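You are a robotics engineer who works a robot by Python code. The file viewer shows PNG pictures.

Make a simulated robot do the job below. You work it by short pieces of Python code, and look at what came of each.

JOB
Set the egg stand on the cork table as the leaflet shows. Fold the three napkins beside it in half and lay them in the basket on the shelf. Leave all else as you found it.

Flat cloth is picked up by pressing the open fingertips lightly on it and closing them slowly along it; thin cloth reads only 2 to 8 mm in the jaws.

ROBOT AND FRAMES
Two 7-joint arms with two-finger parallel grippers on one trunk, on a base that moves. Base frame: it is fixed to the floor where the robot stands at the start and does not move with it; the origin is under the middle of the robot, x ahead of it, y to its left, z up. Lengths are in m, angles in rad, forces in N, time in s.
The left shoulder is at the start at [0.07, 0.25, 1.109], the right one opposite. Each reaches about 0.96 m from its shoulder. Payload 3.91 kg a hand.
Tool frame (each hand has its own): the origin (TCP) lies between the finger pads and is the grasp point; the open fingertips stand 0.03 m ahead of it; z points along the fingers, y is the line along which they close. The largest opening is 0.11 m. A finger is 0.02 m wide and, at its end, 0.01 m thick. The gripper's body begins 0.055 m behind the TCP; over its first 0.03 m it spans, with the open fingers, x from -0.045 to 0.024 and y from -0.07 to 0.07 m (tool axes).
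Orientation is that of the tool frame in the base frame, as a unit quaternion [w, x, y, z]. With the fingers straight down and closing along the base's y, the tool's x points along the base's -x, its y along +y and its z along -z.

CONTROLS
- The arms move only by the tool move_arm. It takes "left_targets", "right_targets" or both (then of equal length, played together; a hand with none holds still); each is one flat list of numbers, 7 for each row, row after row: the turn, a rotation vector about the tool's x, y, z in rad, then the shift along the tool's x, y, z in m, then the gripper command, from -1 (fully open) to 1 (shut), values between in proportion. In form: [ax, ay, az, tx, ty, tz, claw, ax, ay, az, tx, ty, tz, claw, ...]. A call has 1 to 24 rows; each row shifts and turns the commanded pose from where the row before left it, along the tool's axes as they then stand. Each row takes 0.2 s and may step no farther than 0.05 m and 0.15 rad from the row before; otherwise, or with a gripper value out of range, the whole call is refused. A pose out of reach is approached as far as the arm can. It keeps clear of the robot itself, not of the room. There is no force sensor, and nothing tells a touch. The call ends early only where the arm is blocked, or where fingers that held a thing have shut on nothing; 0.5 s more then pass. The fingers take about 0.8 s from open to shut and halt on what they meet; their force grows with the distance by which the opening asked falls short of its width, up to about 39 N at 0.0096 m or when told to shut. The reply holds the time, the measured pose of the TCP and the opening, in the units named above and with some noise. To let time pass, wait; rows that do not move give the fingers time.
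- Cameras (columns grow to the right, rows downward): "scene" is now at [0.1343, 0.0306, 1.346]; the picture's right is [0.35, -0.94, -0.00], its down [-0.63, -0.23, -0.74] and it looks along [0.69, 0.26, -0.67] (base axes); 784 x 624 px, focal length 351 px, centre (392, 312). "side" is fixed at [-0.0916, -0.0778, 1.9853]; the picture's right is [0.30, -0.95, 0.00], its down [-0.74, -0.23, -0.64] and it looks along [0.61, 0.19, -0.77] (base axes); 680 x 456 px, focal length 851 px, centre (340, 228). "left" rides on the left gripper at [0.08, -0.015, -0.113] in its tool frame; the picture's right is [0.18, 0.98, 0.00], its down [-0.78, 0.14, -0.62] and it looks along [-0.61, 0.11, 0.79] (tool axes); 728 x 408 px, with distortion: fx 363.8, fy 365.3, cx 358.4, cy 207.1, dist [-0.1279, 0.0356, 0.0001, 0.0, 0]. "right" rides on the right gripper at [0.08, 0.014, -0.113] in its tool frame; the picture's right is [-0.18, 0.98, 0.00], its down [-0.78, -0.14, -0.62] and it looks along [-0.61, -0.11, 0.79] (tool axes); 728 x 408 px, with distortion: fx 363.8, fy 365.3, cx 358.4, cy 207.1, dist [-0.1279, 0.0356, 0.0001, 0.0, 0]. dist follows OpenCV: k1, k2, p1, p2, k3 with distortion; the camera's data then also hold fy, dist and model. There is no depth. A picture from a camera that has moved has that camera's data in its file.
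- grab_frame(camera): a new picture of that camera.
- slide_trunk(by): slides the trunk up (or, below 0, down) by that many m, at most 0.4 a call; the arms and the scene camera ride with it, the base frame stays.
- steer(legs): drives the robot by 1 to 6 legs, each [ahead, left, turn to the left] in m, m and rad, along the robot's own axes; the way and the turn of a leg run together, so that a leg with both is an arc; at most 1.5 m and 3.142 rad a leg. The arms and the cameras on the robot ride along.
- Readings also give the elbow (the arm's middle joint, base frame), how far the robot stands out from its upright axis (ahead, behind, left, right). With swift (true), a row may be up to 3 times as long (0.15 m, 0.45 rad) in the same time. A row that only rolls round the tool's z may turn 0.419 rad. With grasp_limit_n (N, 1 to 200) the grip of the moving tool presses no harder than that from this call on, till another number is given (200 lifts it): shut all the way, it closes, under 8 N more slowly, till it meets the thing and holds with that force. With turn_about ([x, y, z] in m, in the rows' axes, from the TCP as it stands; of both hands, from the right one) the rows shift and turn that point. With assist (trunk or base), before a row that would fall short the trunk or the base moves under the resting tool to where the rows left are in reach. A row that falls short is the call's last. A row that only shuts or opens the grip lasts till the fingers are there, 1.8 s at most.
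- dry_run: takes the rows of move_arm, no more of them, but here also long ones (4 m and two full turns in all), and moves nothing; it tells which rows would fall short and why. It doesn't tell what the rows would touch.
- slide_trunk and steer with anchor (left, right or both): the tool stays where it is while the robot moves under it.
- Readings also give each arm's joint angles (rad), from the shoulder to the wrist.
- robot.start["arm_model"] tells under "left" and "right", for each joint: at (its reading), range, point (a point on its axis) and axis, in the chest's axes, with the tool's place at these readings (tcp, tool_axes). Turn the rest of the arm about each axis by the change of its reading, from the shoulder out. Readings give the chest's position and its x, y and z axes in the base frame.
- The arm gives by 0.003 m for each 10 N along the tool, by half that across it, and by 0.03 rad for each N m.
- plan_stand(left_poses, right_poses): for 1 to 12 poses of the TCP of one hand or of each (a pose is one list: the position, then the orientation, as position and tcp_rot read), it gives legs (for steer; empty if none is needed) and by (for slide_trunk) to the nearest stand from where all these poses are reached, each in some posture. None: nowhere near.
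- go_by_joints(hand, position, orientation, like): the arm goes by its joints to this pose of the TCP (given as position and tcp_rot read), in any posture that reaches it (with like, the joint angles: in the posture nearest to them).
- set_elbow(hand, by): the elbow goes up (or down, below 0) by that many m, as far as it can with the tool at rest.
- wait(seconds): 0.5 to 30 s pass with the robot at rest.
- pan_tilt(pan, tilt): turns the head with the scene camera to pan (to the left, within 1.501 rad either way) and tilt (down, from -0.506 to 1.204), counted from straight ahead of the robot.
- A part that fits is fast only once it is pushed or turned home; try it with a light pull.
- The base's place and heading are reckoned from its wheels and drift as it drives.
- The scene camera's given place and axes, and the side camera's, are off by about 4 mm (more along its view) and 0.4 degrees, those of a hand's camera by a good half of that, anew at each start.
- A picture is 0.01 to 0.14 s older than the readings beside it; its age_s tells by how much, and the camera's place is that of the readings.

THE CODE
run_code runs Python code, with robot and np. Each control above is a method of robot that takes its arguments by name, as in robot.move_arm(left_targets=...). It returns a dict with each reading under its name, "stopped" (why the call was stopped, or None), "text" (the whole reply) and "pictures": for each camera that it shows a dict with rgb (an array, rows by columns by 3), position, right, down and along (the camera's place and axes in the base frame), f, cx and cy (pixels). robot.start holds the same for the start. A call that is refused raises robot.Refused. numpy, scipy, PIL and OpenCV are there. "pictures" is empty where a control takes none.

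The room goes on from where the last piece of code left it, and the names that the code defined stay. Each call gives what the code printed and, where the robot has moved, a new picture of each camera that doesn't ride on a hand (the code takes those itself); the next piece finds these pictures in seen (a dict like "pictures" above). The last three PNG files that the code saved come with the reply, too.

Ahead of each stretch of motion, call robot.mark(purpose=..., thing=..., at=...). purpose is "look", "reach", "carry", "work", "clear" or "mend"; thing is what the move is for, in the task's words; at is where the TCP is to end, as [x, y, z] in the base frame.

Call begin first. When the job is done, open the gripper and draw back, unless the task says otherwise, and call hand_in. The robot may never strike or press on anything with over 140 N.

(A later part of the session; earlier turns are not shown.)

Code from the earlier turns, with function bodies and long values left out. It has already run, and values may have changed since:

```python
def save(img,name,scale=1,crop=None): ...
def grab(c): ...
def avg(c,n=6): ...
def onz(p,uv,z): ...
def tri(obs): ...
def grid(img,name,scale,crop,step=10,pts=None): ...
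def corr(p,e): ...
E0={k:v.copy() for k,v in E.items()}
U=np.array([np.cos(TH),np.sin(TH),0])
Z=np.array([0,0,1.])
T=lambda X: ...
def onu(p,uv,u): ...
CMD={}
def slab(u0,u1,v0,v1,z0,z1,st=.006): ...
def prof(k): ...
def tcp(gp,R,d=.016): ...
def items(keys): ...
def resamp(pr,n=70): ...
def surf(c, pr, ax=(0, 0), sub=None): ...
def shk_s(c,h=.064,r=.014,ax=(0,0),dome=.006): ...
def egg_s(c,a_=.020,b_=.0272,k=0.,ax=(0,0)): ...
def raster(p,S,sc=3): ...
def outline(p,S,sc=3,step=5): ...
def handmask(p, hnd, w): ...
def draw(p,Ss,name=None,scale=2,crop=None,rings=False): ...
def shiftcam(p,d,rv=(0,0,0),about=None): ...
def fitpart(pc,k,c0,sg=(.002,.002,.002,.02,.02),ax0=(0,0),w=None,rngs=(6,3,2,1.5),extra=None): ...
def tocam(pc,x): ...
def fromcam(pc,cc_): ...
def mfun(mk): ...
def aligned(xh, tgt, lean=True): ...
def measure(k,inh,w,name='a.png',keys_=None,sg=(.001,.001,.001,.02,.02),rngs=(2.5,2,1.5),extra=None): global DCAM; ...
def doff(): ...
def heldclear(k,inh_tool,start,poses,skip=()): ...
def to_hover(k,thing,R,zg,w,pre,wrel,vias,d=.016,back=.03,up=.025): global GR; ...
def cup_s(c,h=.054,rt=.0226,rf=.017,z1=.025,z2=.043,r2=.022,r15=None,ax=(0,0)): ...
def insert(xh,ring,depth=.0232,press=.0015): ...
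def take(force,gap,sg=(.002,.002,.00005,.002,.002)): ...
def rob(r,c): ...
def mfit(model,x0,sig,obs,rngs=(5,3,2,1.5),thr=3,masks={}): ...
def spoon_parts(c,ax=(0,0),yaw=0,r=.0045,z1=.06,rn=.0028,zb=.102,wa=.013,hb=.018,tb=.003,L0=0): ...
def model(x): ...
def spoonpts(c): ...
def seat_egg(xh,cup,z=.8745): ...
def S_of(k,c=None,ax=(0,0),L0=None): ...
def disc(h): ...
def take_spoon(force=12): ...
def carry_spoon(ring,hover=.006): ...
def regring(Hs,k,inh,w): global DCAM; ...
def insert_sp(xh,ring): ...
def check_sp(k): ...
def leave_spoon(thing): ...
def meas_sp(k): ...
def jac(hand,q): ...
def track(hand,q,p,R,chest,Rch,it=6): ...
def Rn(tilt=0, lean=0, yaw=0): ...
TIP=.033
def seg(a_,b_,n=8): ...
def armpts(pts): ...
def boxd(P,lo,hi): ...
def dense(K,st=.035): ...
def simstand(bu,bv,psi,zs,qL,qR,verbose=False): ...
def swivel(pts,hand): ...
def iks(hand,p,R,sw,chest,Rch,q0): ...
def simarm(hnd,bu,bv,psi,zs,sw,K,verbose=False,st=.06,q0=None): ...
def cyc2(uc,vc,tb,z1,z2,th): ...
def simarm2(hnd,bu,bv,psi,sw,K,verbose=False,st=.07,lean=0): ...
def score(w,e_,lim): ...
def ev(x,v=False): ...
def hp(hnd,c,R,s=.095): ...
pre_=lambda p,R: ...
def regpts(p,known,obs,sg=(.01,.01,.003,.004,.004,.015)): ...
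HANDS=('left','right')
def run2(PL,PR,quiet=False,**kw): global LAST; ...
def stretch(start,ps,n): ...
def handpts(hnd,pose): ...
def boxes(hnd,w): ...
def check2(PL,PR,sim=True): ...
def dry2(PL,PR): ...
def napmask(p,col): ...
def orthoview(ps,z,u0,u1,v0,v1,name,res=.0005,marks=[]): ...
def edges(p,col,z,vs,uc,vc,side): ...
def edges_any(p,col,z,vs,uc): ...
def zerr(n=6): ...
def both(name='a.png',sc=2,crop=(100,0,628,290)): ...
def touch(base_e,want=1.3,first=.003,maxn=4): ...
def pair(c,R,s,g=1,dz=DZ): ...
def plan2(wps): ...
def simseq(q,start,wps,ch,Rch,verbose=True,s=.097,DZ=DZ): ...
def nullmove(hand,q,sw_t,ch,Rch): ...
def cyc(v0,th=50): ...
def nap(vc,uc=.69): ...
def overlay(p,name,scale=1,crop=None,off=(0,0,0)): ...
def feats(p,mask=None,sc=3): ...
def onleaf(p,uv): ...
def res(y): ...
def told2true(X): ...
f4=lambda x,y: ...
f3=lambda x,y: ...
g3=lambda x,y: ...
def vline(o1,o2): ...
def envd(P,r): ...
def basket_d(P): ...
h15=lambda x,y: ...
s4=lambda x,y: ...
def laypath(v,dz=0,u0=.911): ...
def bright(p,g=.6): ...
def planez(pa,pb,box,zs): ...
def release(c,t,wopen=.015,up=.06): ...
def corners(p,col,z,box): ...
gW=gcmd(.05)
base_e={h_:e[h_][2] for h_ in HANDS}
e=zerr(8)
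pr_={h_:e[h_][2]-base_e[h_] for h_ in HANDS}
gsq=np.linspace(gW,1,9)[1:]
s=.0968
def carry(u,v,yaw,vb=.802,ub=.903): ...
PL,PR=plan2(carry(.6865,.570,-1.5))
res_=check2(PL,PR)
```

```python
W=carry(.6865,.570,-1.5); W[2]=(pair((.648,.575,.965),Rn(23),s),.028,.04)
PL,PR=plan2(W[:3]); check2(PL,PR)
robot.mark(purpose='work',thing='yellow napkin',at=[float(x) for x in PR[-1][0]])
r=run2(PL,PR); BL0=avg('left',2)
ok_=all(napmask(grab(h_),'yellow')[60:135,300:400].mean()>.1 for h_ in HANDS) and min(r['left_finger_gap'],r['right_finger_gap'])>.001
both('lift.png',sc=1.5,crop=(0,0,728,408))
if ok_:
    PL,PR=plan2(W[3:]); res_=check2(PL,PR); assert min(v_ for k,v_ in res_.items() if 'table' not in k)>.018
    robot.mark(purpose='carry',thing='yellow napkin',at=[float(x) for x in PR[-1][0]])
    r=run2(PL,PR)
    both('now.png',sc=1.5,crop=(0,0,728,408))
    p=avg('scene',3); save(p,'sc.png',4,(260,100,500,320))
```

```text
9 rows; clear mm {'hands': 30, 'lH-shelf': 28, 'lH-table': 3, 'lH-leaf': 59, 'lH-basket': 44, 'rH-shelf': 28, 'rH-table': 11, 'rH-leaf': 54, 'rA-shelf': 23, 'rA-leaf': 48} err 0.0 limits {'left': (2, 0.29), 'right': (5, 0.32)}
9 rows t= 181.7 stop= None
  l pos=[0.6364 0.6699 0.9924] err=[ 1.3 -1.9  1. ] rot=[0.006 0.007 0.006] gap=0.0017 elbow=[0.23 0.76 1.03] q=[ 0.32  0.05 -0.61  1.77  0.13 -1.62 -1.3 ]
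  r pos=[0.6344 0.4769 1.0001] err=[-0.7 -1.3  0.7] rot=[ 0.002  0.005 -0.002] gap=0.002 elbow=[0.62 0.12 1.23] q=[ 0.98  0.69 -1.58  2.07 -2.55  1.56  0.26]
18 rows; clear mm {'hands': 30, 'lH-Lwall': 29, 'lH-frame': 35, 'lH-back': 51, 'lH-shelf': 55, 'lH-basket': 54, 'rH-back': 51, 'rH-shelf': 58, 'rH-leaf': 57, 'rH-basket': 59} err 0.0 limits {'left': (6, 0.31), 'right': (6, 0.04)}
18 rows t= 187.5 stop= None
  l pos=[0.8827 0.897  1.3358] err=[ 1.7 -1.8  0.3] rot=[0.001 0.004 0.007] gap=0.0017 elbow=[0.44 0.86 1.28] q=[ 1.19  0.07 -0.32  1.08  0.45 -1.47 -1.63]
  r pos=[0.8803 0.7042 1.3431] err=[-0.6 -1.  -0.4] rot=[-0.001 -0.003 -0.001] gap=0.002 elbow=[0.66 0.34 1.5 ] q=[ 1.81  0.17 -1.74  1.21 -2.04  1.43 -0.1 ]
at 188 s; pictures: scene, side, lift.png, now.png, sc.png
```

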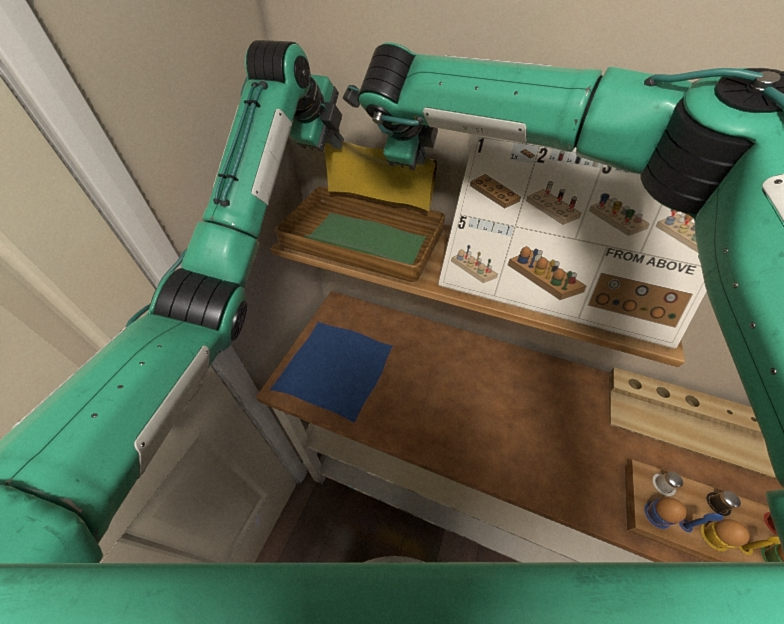

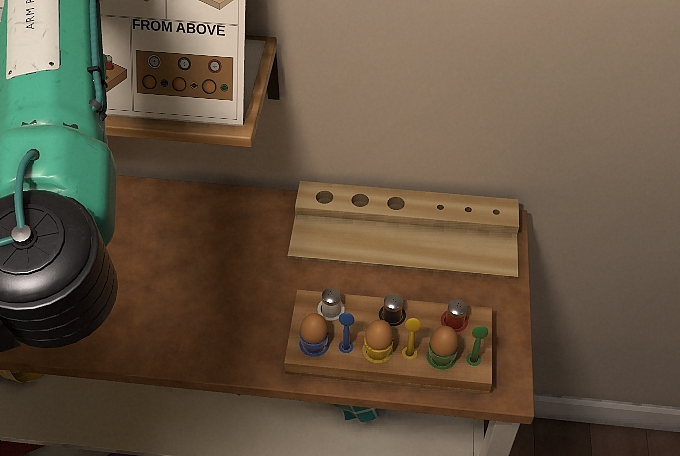

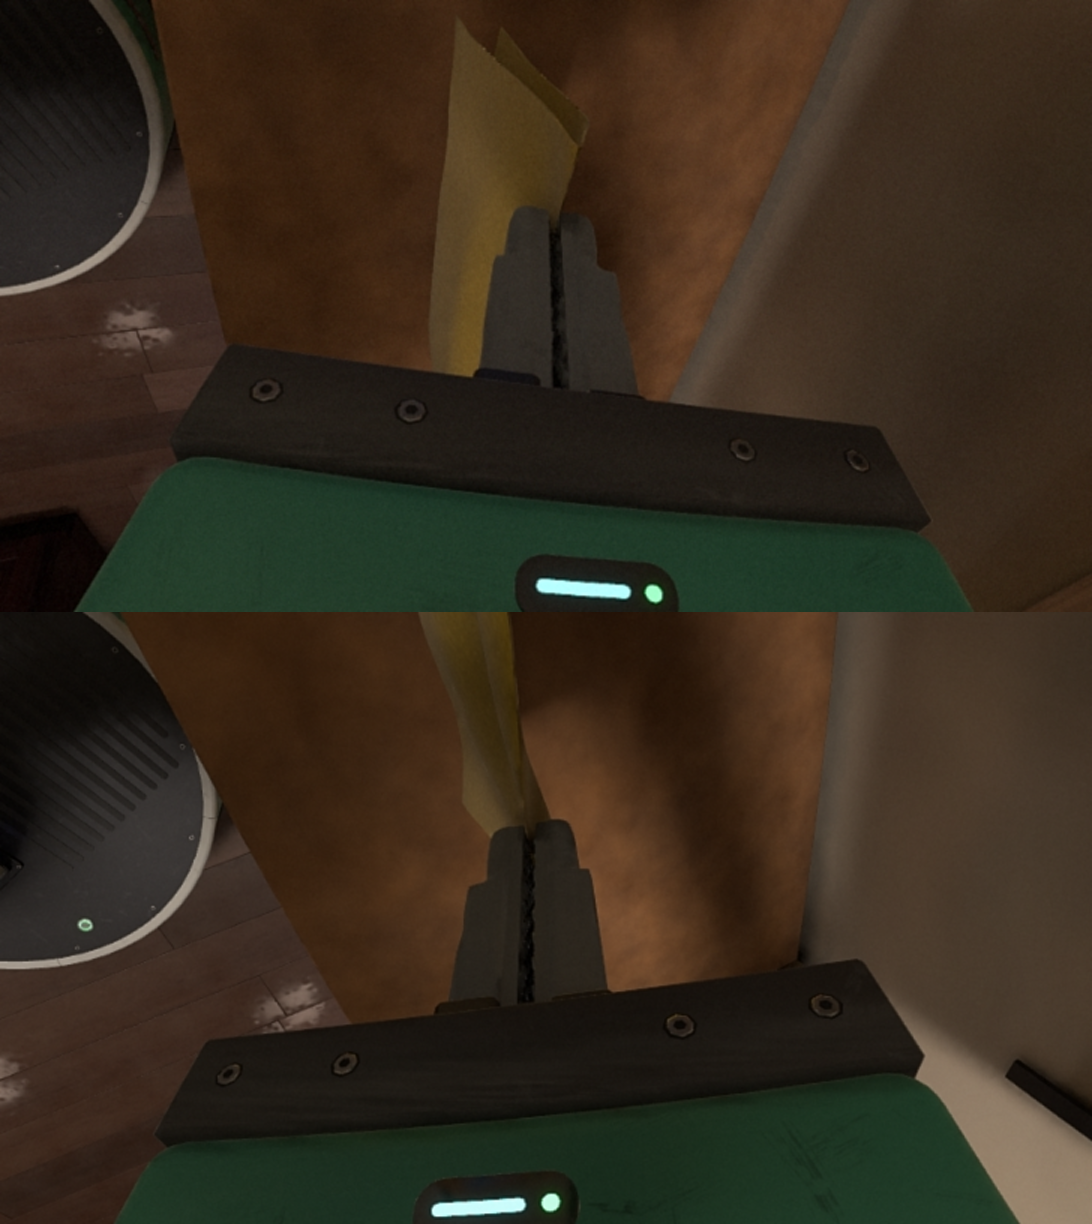

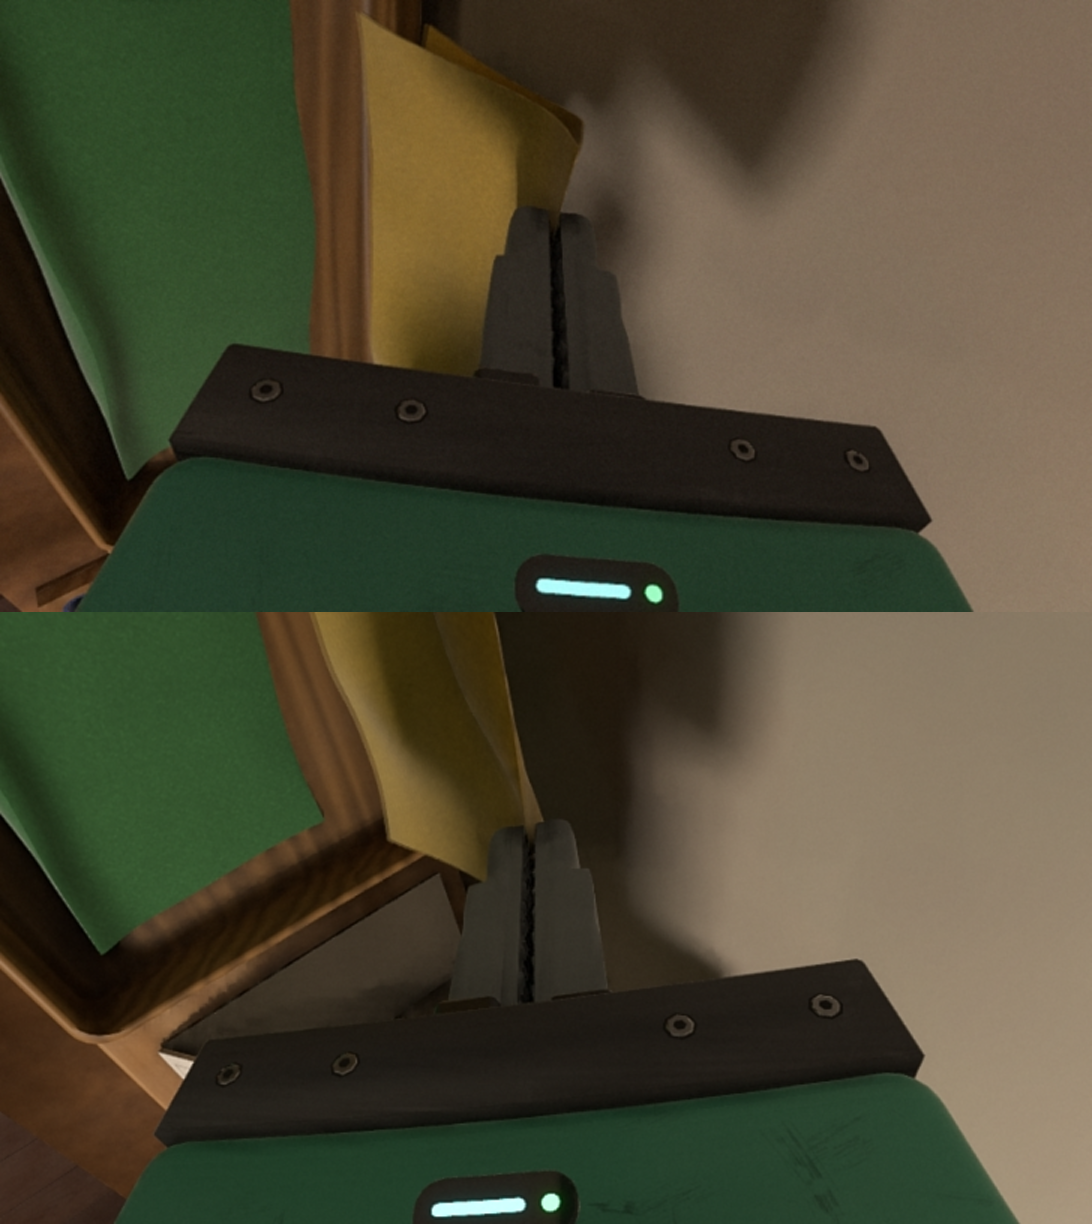

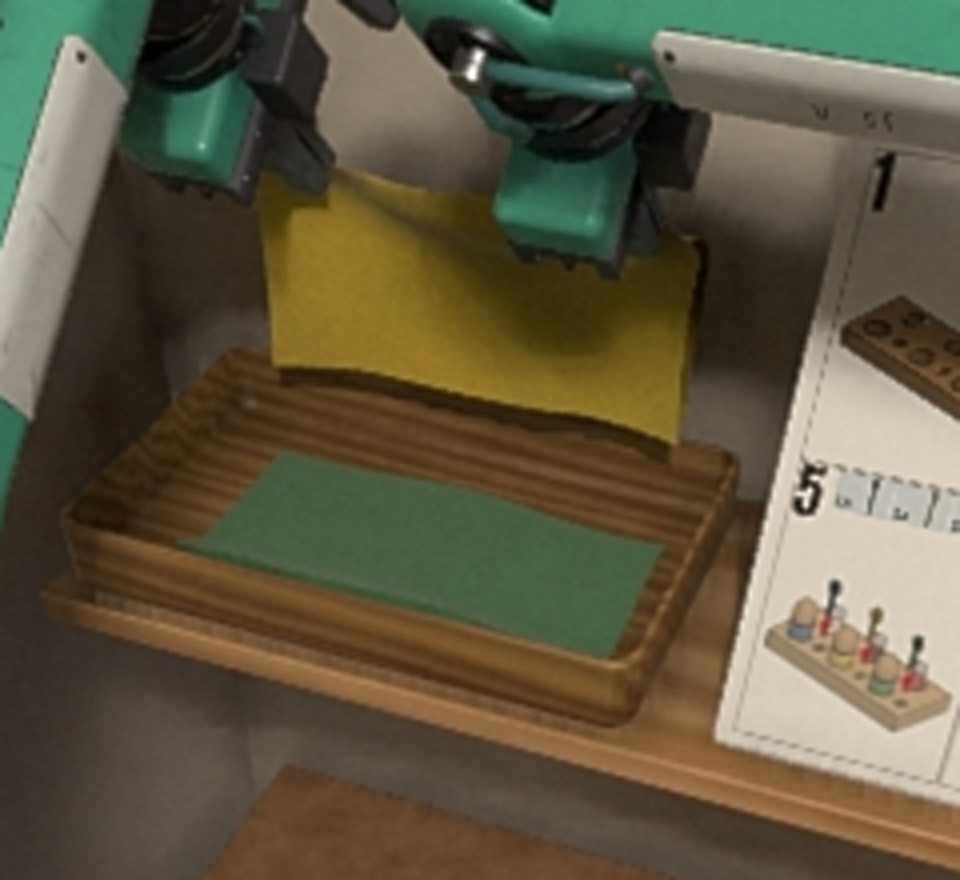

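```python
a,b=laypath(.802,dz=.002,u0=.912)
PL,PR=plan2(a); res_=check2(PL,PR)
robot.mark(purpose='carry',thing='yellow napkin',at=[float(x) for x in pair((.783,.802,1.164),Rn(19),s)['right']['p']])
r=run2(PL,PR)
both('now.png',sc=1.5,crop=(0,0,728,408))
grid(bright(avg('left',4)),'l.png',6,(245,0,415,130)); grid(bright(avg('scene',4)),'s.png',7,(290,170,450,275))
```

```text
9 rows; clear mm {'hands': 30, 'lH-Lwall': 29, 'lH-back': 43, 'rH-back': 43, 'rH-leaf': 55} err 0.0002 limits {'left': (2, 0.45), 'right': (2, 0.55)}
9 rows t= 191.3 stop= None
  l pos=[0.8488 0.8976 1.265 ] err=[ 0.2 -1.2  1.6] rot=[0.005 0.006 0.006] gap=0.0017 elbow=[0.42 0.87 1.24] q=[ 1.08  0.1  -0.35  1.16  0.46 -1.57 -1.61]
  r pos=[0.8478 0.7043 1.2719] err=[-0.7 -0.9  0.5] rot=[ 0.002 -0.    -0.001] gap=0.002 elbow=[0.67 0.34 1.46] q=[ 1.72  0.18 -1.74  1.27 -1.99  1.43 -0.04]
at 192 s; pictures: scene, side, now.png, l.png, s.png
```

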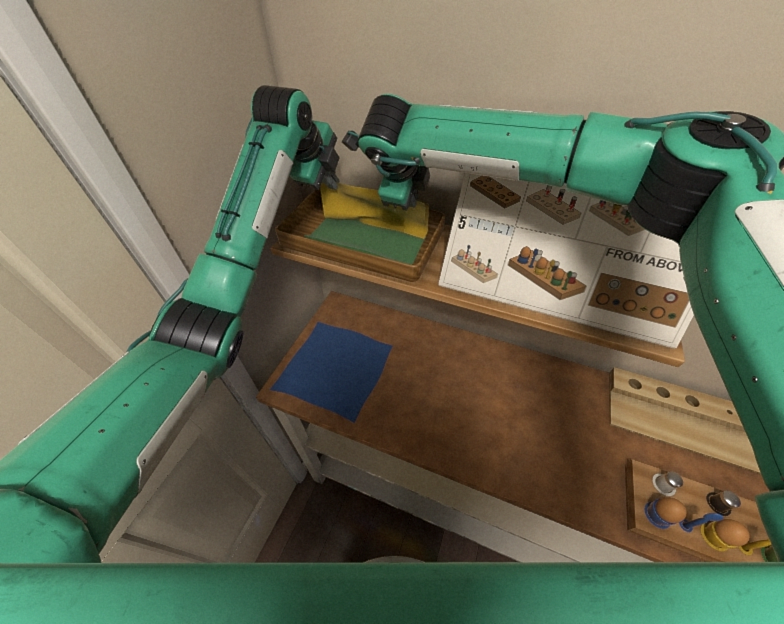

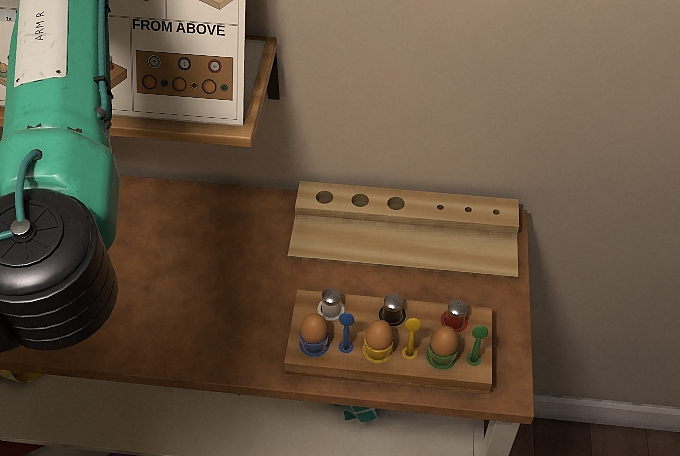

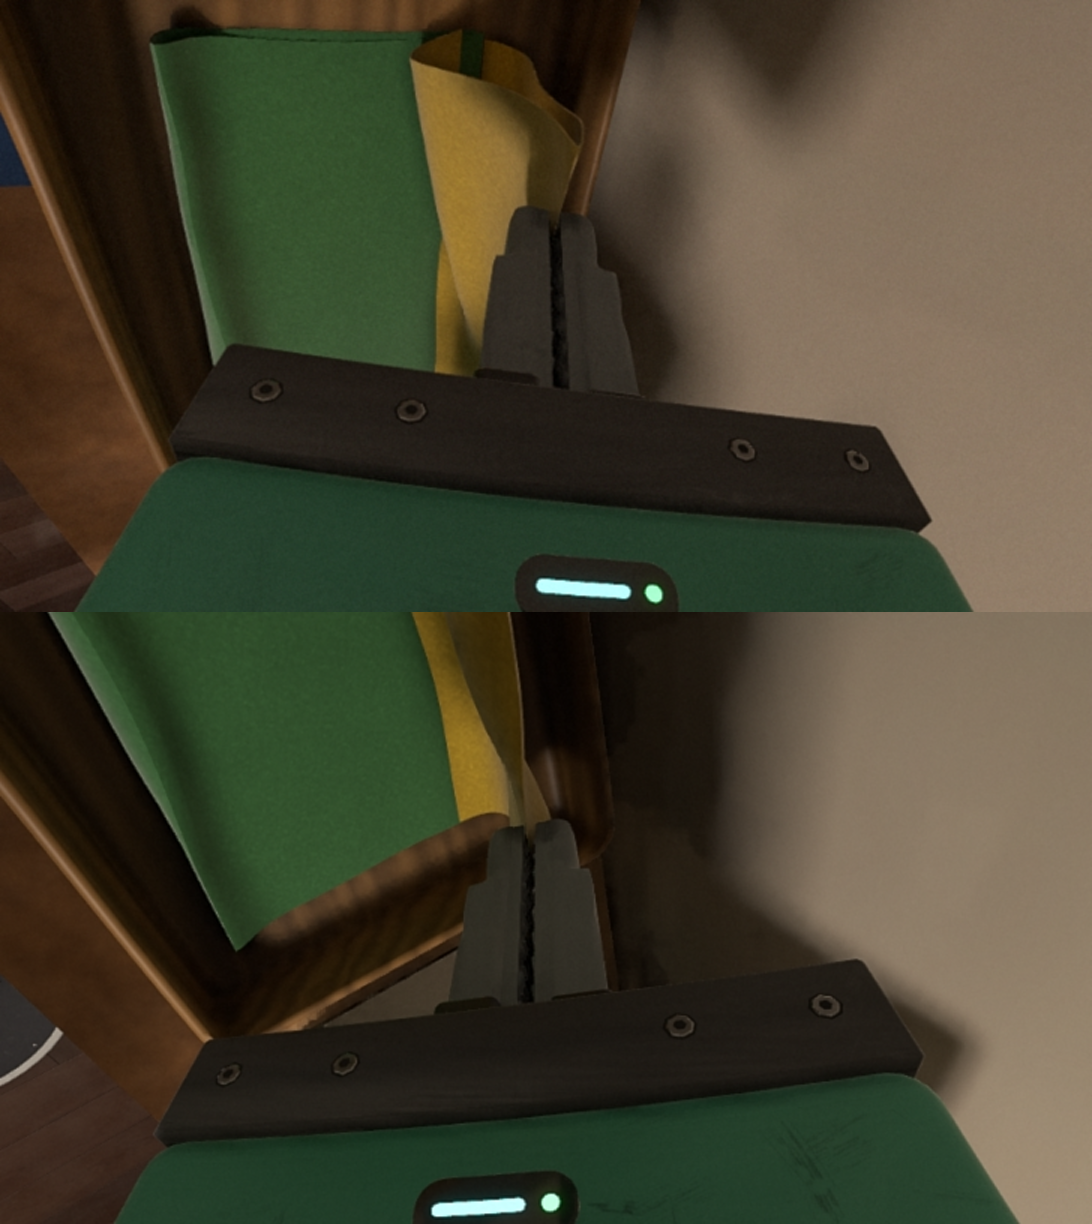

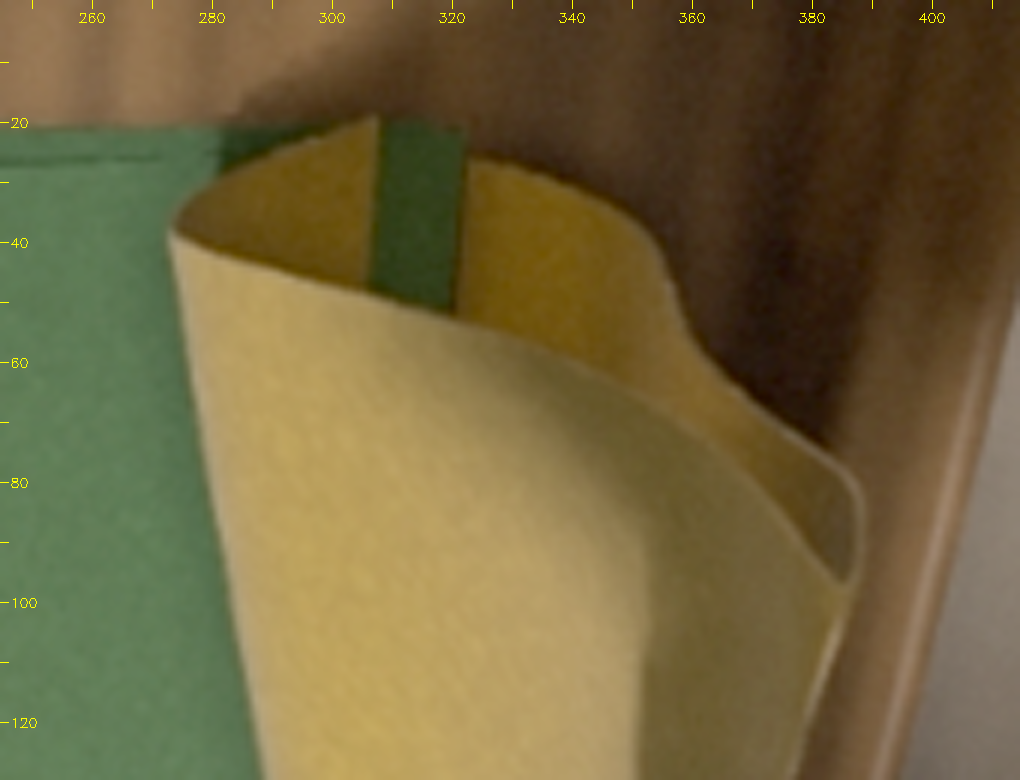

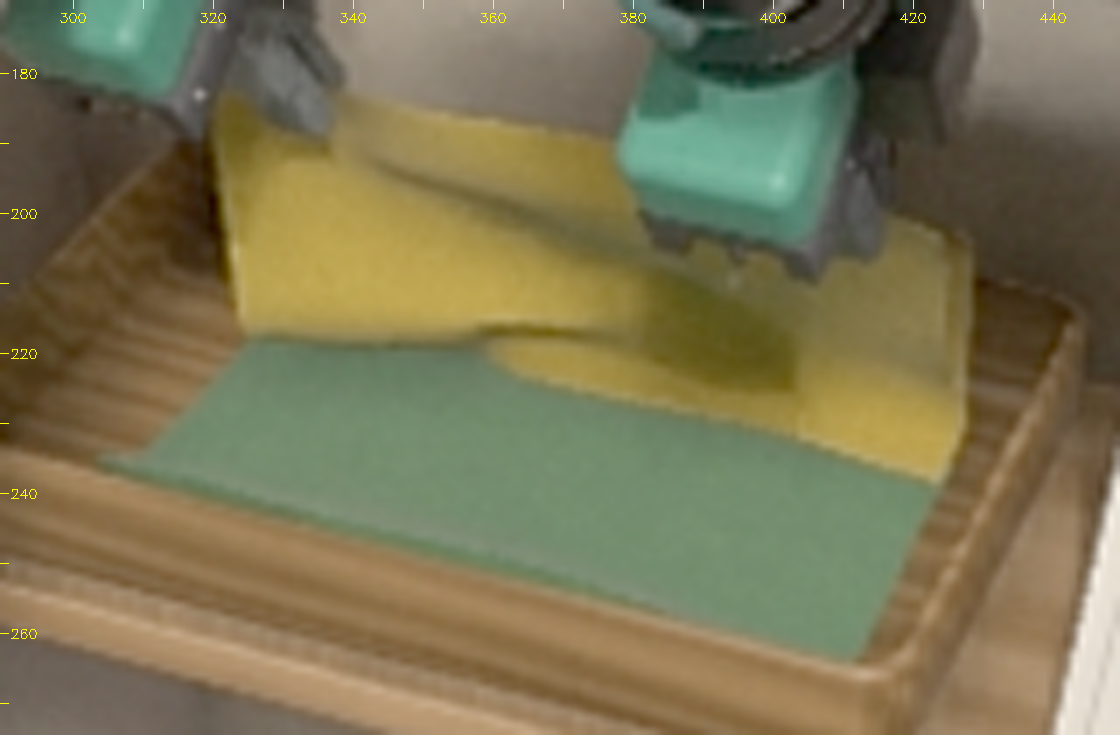

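```python
gs_=corr(avg('scene',3),E0['scene'])
for uv in ((424,238.3),(400,231),(370,224.5)): print(T(onz(gs_,np.array([uv]),1.147)))
PL,PR=plan2([(pair((.876,.802,1.265),Rn(31),s),.014,.01),(pair((.903,.802,1.279),Rn(27),s),.012,.01)])
res_=check2(PL,PR)
robot.mark(purpose='mend',thing='yellow napkin',at=[float(x) for x in PR[-1][0]])
r=run2(PL,PR)
ML=avg('left',4); MR=avg('right',4); MS=avg('scene',5)
both('now.png',sc=1.5,crop=(0,0,728,408))
grid(bright(ML),'l.png',6,(245,0,415,130)); grid(bright(MS),'s.png',7,(290,150,450,275))
```

```text
[0.8795 0.6762 1.147 ]
[0.8846 0.7363 1.147 ]
[0.8818 0.8109 1.147 ]
6 rows; clear mm {'hands': 30, 'lH-Lwall': 29, 'lH-back': 41, 'rH-back': 41, 'rH-leaf': 55} err 0.0002 limits {'left': (6, 0.42), 'right': (2, 0.52)}
6 rows t= 193.1 stop= None
  l pos=[0.8892 0.8972 1.3065] err=[ 1.2 -1.6  2.1] rot=[0.004 0.003 0.003] gap=0.0017 elbow=[0.46 0.85 1.33] q=[ 1.32  0.02 -0.38  0.78  0.46 -1.58 -1.67]
  r pos=[0.8878 0.7039 1.3126] err=[-0.3 -1.3  0.2] rot=[0.002 0.002 0.002] gap=0.002 elbow=[0.67 0.35 1.47] q=[ 1.74  0.14 -1.66  1.03 -1.85  1.46 -0.28]
at 194 s; pictures: scene, side, now.png, l.png, s.png
```

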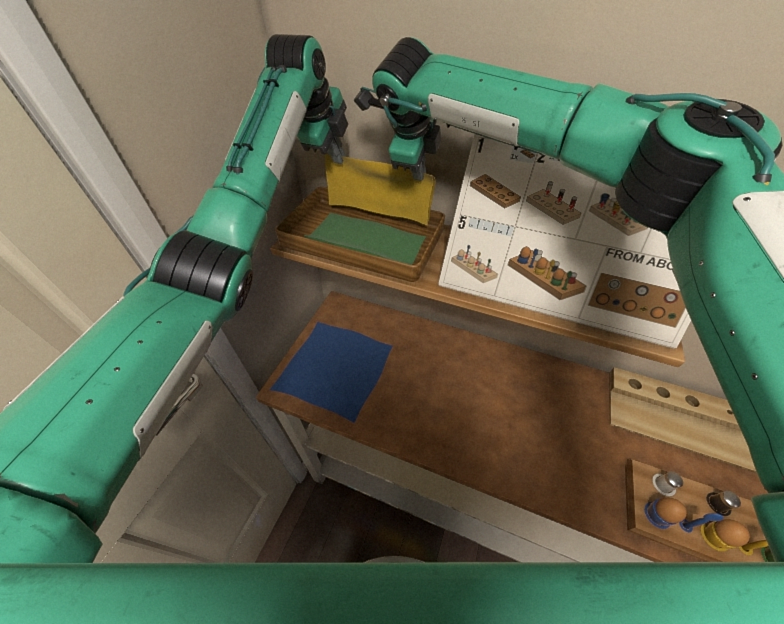

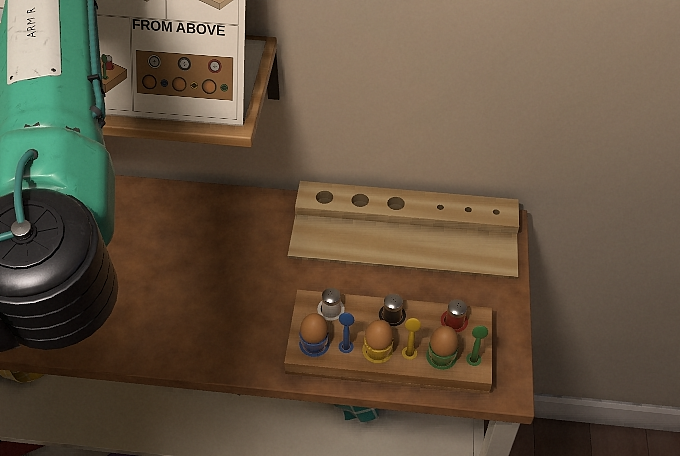

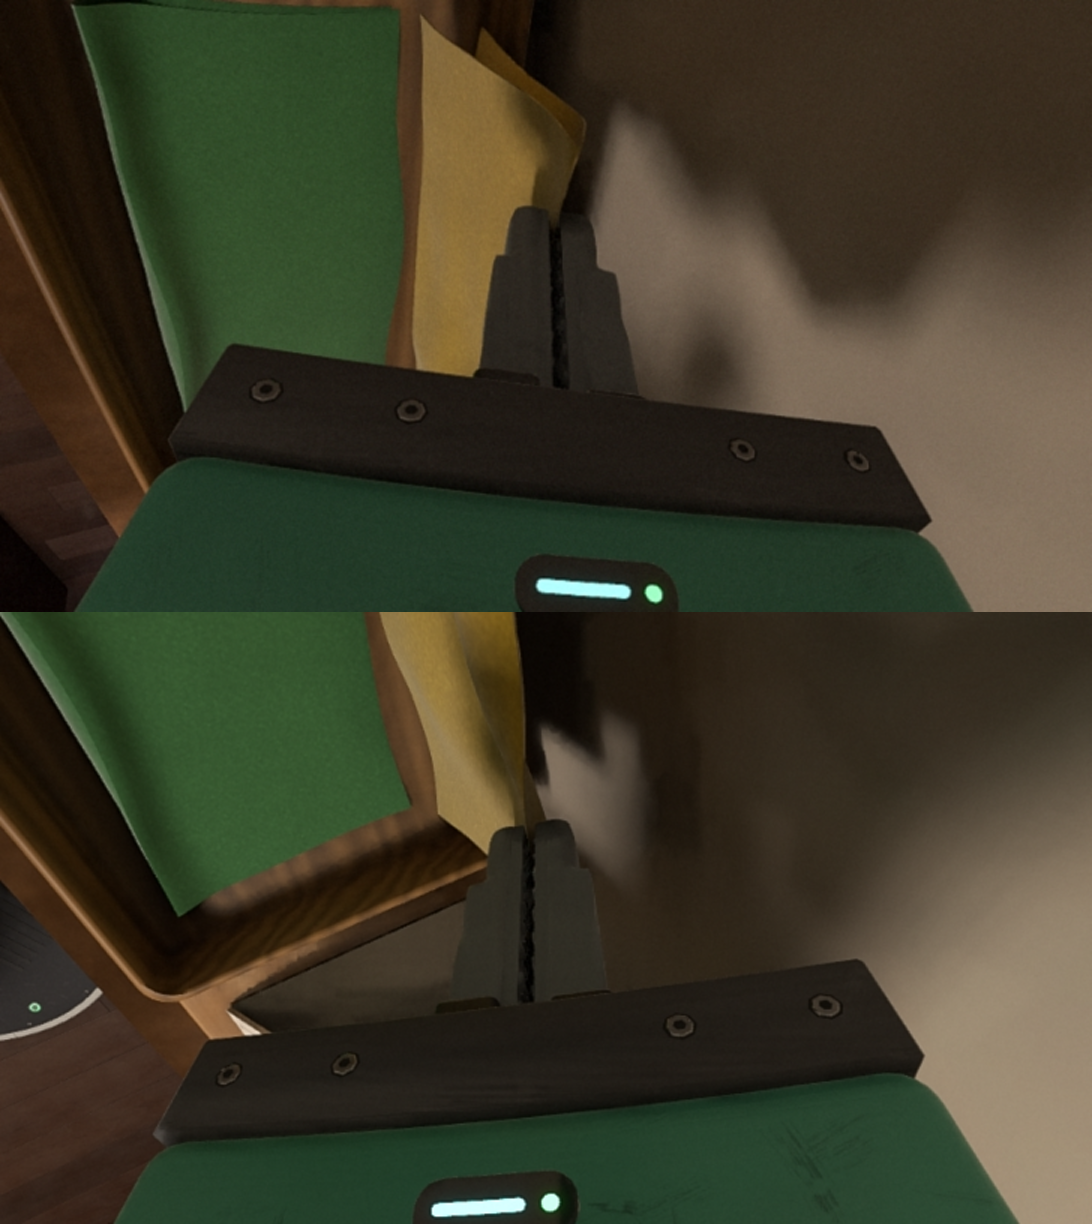

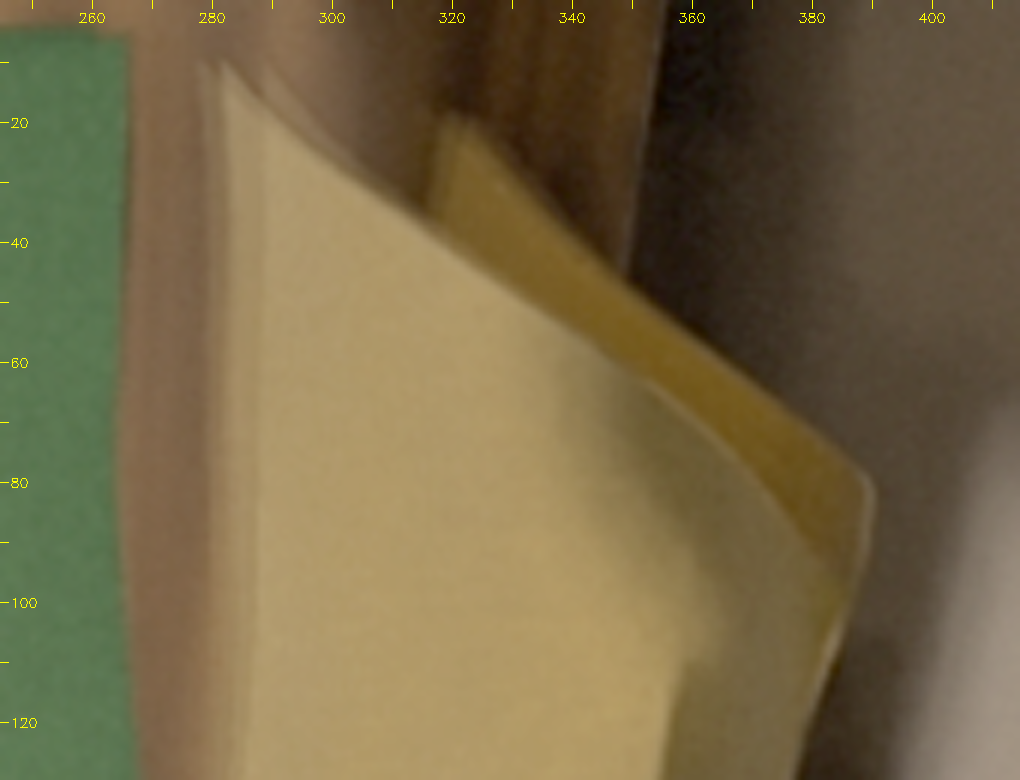

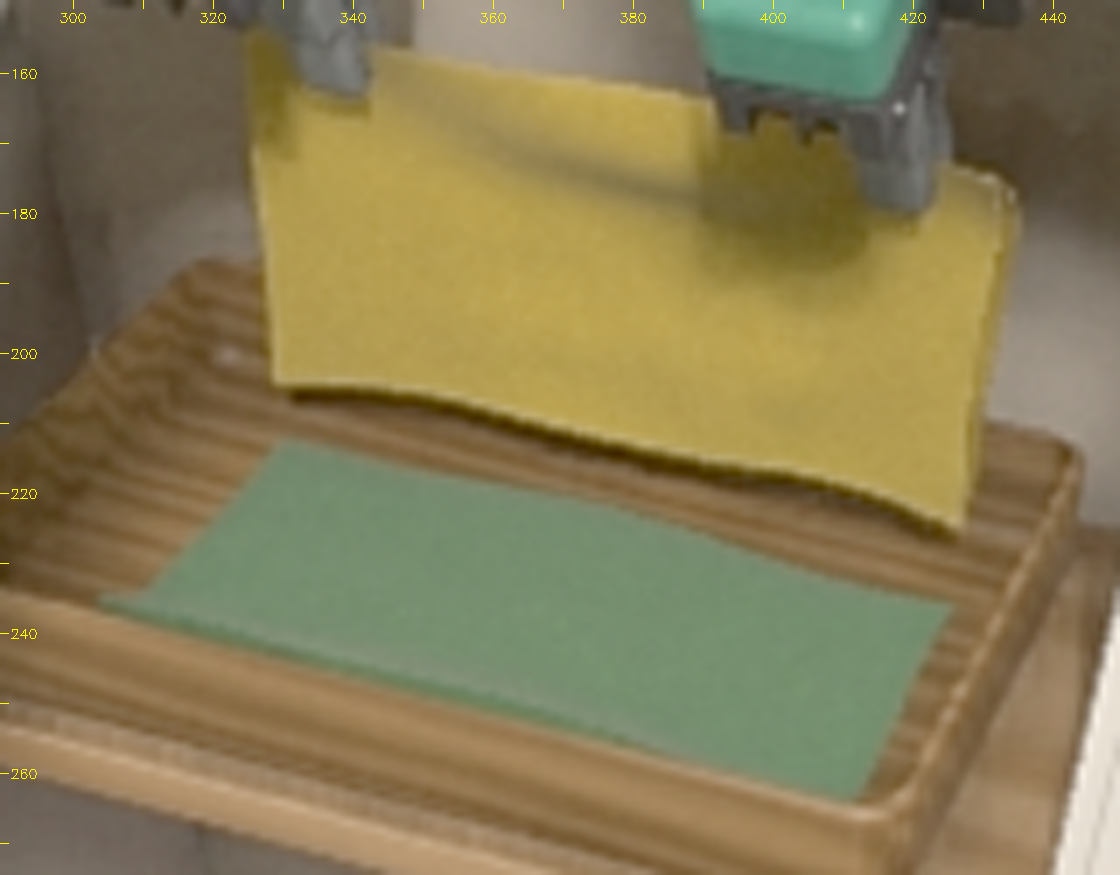

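```python
ML=avg('left',8); MR=avg('right',8)
ms=corr(MS,E0['scene']); ml=corr(ML,E0['left']); mr=corr(MR,E0['right'])
for n_,a_,c_,b_ in (('yL',(329,204.3),ml,(282,10)),('gL',(330,212),ml,(266.5,6)),('yR',(427,225),mr,h15(438,203)),('gR',(425.5,236),mr,h15(410,194))):
    X,e=tri([(ms,np.array(a_)),(c_,np.array(b_))]); print(n_,T(X),e)
for uv in ((329,204.3),(345,205),(360,208.5),(380,213.5),(400,216.5),(412,219.5),(427,225)): print(onu(ms,np.array([uv]),.91))
for uv in ((330,212),(350,217),(375,221.5),(400,231),(425.5,236)): print(T(onz(ms,np.array([uv]),1.146)))
grid(bright(ML),'l.png',6,(245,0,415,130))
```

```text
yL [0.8979 0.9304 1.1614] [array([-1.3,  0.8]), array([4.1, 4.7])]
gL [0.8934 0.9284 1.1431] [array([-1.4,  0.8]), array([4.4, 5. ])]
yR [0.898  0.6763 1.1709] [array([ 0.3, -0.1]), array([-0.8, -0.6])]
gR [0.8901 0.6757 1.1465] [array([ 0.2, -0.1]), array([-0.4, -0.3])]
[0.91   0.9344 1.1557]
[0.91   0.8891 1.1643]
[0.91   0.8489 1.1642]
[0.91   0.7968 1.1633]
[0.91   0.7463 1.1677]
[0.91   0.7168 1.1671]
[0.91   0.6803 1.1617]
[0.8939 0.9242 1.146 ]
[0.8932 0.8691 1.146 ]
[0.8988 0.8055 1.146 ]
[0.8862 0.7367 1.146 ]
[0.8903 0.6761 1.146 ]
at 194 s; pictures: l.png
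```

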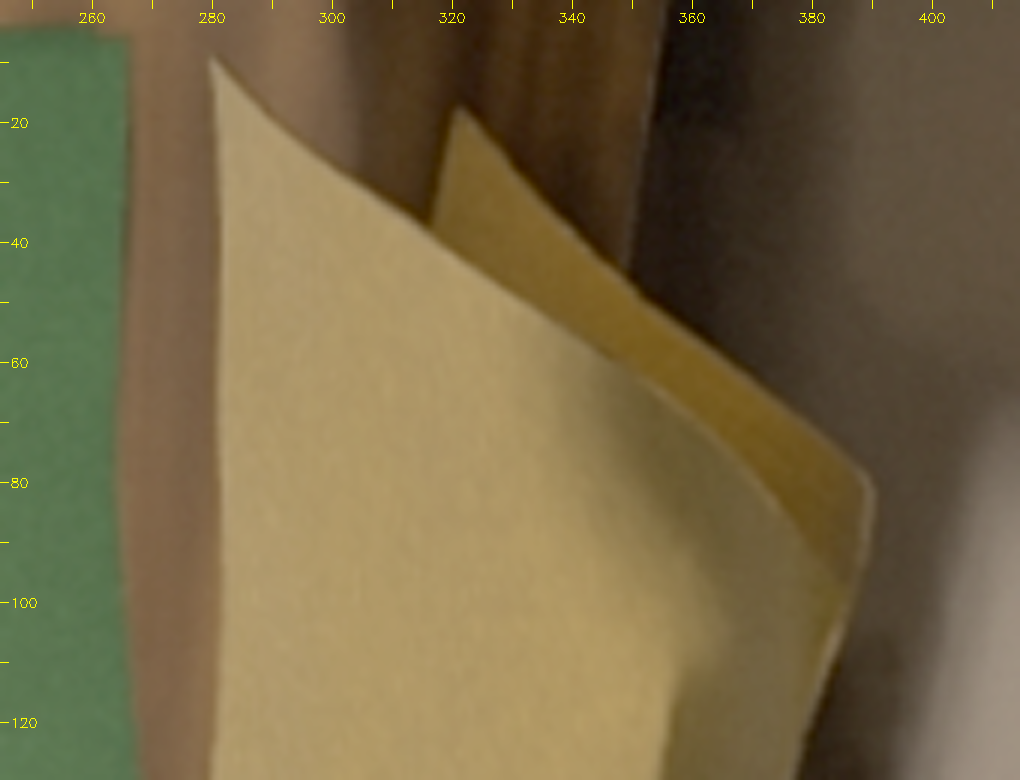

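```python
def strip_sim(paths,scen,N=12,dt=2e-4):
    # paths: list of arrays (rows,3): u,z,tilt ; scen: list of (L,mu,Lb,kappa0)
    C=[(i,j) for i in range(len(paths)) for j in range(len(scen))]; M=len(C); S=np.array([scen[j] for i,j in C]); L,mu,Lb,k0=S.T
    nr=max(len(p_) for p_ in paths); P=np.array([np.vstack([paths[i],np.repeat(paths[i][-1:],nr-len(paths[i]),0)]) for i,j in C])
    h=(L/N)[:,None]; g=9.81; Bs=(g*Lb**3)[:,None]; ks=6e3*h*0+ (0.35/dt)**2
    x=np.zeros((M,N+2,2)); x[:,:,0]=P[:,0,0:1]; x[:,:,1]=P[:,0,1:2]-h*(np.arange(N+2)-1); v=np.zeros_like(x); hand=P[:,0].copy(); T0=1.0
    for it in range(int((T0+.2*(nr-1)+.6)/dt)):
        t=it*dt-T0; k=np.clip(t/.2,0,nr-1-1e-9); i=int(k); aim=P[:,i]+(P[:,i+1]-P[:,i])*(k-i); hand+=(aim-hand)*dt/.08
        th=np.radians(hand[:,2]); x[:,1]=hand[:,:2]; x[:,0]=hand[:,:2]-h*np.stack([np.sin(th),-np.cos(th)],1)
        e=np.diff(x,axis=1); l=np.linalg.norm(e,axis=2); tn=e/l[...,None]; n=np.stack([-tn[...,1],tn[...,0]],2); dv=(np.diff(v,axis=1)*tn).sum(2)
        f=(ks*(l-h)+300*dv)[...,None]*tn; a=np.zeros_like(x); a[:,:-1]+=f; a[:,1:]-=f
        ang=np.arctan2(tn[:,:-1,0]*tn[:,1:,1]-tn[:,:-1,1]*tn[:,1:,0],(tn[:,:-1]*tn[:,1:]).sum(2)); Mo=Bs*(ang/h-k0[:,None])/h
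        F1=(Mo/l[:,:-1])[...,None]*n[:,:-1]; F2=(Mo/l[:,1:])[...,None]*n[:,1:]; a[:,:-2]-=F1; a[:,1:-1]+=F1+F2; a[:,2:]-=F2
        a[:,:,1]-=g; a-=v*(12 if t<0 else 2); v+=a*dt
        pen=(1.146-x[:,:,1])/dt-v[:,:,1]; c=pen>0; jn=np.where(c,pen,0); v[:,:,1]+=jn; v[:,:,0]-=np.sign(v[:,:,0])*np.minimum(np.abs(v[:,:,0]),mu[:,None]*jn)
        v[:,:2]=0; x+=v*dt
    return x.reshape(len(paths),len(scen),N+2,2)
old=np.array([(.903,1.315,42),(.903,1.31,42),(.903,1.296,40),(.906,1.285,39),(.911,1.274,37),(.902,1.267,36),(.893,1.26,35),(.882,1.253,35),(.872,1.244,34),(.867,1.24,34),(.85,1.223,31),(.83,1.204,28)])
pA=np.array([(.903,1.279,27),(.906,1.270,26),(.908,1.261,25),(.908,1.259,25),(.893,1.257,23),(.878,1.253,22),(.863,1.245,21),(.848,1.232,20),(.834,1.215,20),(.822,1.2,20)])
pB=np.array([(.903,1.279,27),(.906,1.270,26),(.908,1.261,25),(.908,1.259,25),(.883,1.255,22),(.858,1.241,20),(.838,1.22,20),(.822,1.2,20)])
pC=np.array([(.903,1.279,27),(.906,1.268,26),(.908,1.257,25),(.908,1.255,25),(.893,1.255,23),(.878,1.252,22),(.863,1.243,21),(.848,1.23,20),(.834,1.215,20),(.822,1.2,20)])
pD=np.array([(.903,1.279,27),(.906,1.268,26),(.908,1.257,25),(.908,1.255,25),(.883,1.253,22),(.858,1.24,20),(.838,1.22,20),(.822,1.2,20)])
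scen=[(L,mu,Lb,k0) for L in(.106,.111,.116) for mu in(.4,1.) for Lb in(.012,.018) for k0 in(0,-6)]
import time; t0=time.time(); Xs=strip_sim([old,pA,pB,pC,pD],scen); print(time.time()-t0)
for n_,X in zip(('old','A','B','C','D'),Xs):
    okk=(X[:,-1,0]-X[:,-2,0])>0; print(n_,''.join('J' if o else 'c' for o in okk),np.round(X[:,-1,0]*1000).astype(int))
```

```text
3.850926160812378
old JJJJJJJJJJJJJJJJJJJJJJJJ [886 885 887 892 886 883 887 886 886 890 896 895 886 889 890 889 895 894 896 893 895 894 896 894]
A JJJJJJJJJJJJJJJJJJJJJJJJ [876 875 876 885 876 875 876 878 894 894 899 898 900 900 901 900 895 893 897 892 900 899 901 896]
B JJJJJJJJJJJJJJJJJJJJJJJJ [883 882 884 882 886 884 885 881 895 896 900 900 902 902 904 904 891 892 895 892 896 898 899 897]
C JJJJJJJJJJJJJJJJJJJJJJJJ [880 879 880 878 880 879 881 877 894 896 900 900 898 900 905 904 890 889 894 892 897 896 898 896]
D JJJJJJJJJJJJJJJJJJJJJJJJ [888 889 891 889 893 892 894 892 886 890 898 896 894 897 904 901 891 890 890 891 897 896 897 896]
at 194 s; pictures: none, as the robot has not moved
```

```python
scen=[(L,mu,Lb,k0) for L in(.106,.111,.116) for mu in(.4,1.) for Lb in(.018,.028) for k0 in(-12,-25,12)]
Xs=strip_sim([old,pA,pB,pC,pD],scen)
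for n_,X in zip(('old','A','B','C','D'),Xs):
    okk=(X[:,-1,0]-X[:,-2,0])>0; print(n_,''.join('J' if o else 'c' for o in okk),np.round(X[:,-1,0]*1000).astype(int))
```

```text
old JcJccJJcJccJJcJccJJcJccJJcJccJJcJccJ [891 875 891 883 832 901 885 879 891 883 863 899 894 876 893 885 830 905 887 881 893 885 872 905 899 873 900 886 832 908 893 886 900 887 874 907]
A ccJccJccJccJJJJccJJJJJcJJJJJcJJJJJcJ [872 857 880 869 807 888 872 866 880 869 853 888 885 889 898 888 815 901 889 886 900 897 857 902 892 894 902 905 816 909 895 896 908 904 891 914]
B JcJccJJJJccJJJJJcJJJJJcJJJJJcJJJJJcJ [887 866 887 883 814 892 883 877 889 885 850 892 900 891 898 901 815 903 902 893 902 900 870 905 893 897 902 906 825 911 897 897 910 905 892 914]
C JcJccJJcJccJJJJJcJJJJJcJJJJJcJJJJJJJ [885 859 884 870 806 890 878 868 884 871 855 890 897 891 900 900 816 905 900 895 904 900 858 908 891 896 904 906 888 911 895 896 909 905 899 914]
D JJJccJJJJJcJJJJJcJJJJJcJJJJJcJJJJJJJ [885 885 891 885 814 895 888 884 894 892 861 896 892 890 896 898 811 905 897 894 903 901 891 908 895 898 902 906 892 909 897 897 908 905 899 914]
at 194 s; pictures: none, as the robot has not moved
```

```python
DZ2={'left':-.003,'right':0.0}
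def rowsof(L,v=.802,dz=DZ2,g=1):
    R_=[pair((u,v,z),Rn(t),s,g,dz) for u,z,t in L]
    return [[(r_[h_]['p'],r_[h_]['R'],r_[h_]['g']) for r_ in R_] for h_ in HANDS]
PL,PR=rowsof([(.903,1.270,26.5),(.903,1.259,25.5),(.903,1.2555,25),(.880,1.2535,23),(.856,1.241,21),(.842,1.227,20)])
res_=check2(PL,PR); dry2(PL,PR)
robot.mark(purpose='carry',thing='yellow napkin',at=[float(x) for x in pair((.783,.802,1.164),Rn(19),s)['right']['p']])
r=run2(PL,PR)
both('now.png',sc=1.5,crop=(0,0,728,408))
grid(bright(avg('left',4)),'l.png',5,(270,0,470,140)); grid(bright(avg('scene',4)),'s.png',7,(290,170,450,275))
```

```text
6 rows; clear mm {'hands': 30, 'lH-Lwall': 29, 'lH-back': 37, 'rH-back': 37, 'rH-leaf': 55, 'rH-basket': 56} err 0.0001 limits {'left': (6, 0.26), 'right': (2, 0.52)}
every row is in reach
6 rows t= 195.7 stop= None
  l pos=[0.831  0.897  1.2562] err=[ 0.3 -1.8  1.2] rot=[0.006 0.003 0.005] gap=0.0017 elbow=[0.43 0.86 1.26] q=[ 1.15  0.08 -0.37  1.04  0.45 -1.77 -1.63]
  r pos=[0.83  0.704 1.259] err=[-0.7 -1.2  1. ] rot=[ 0.002 -0.001  0.004] gap=0.002 elbow=[0.67 0.34 1.45] q=[ 1.67  0.18 -1.66  1.19 -1.8   1.48 -0.16]
at 196 s; pictures: scene, side, now.png, l.png, s.png
```

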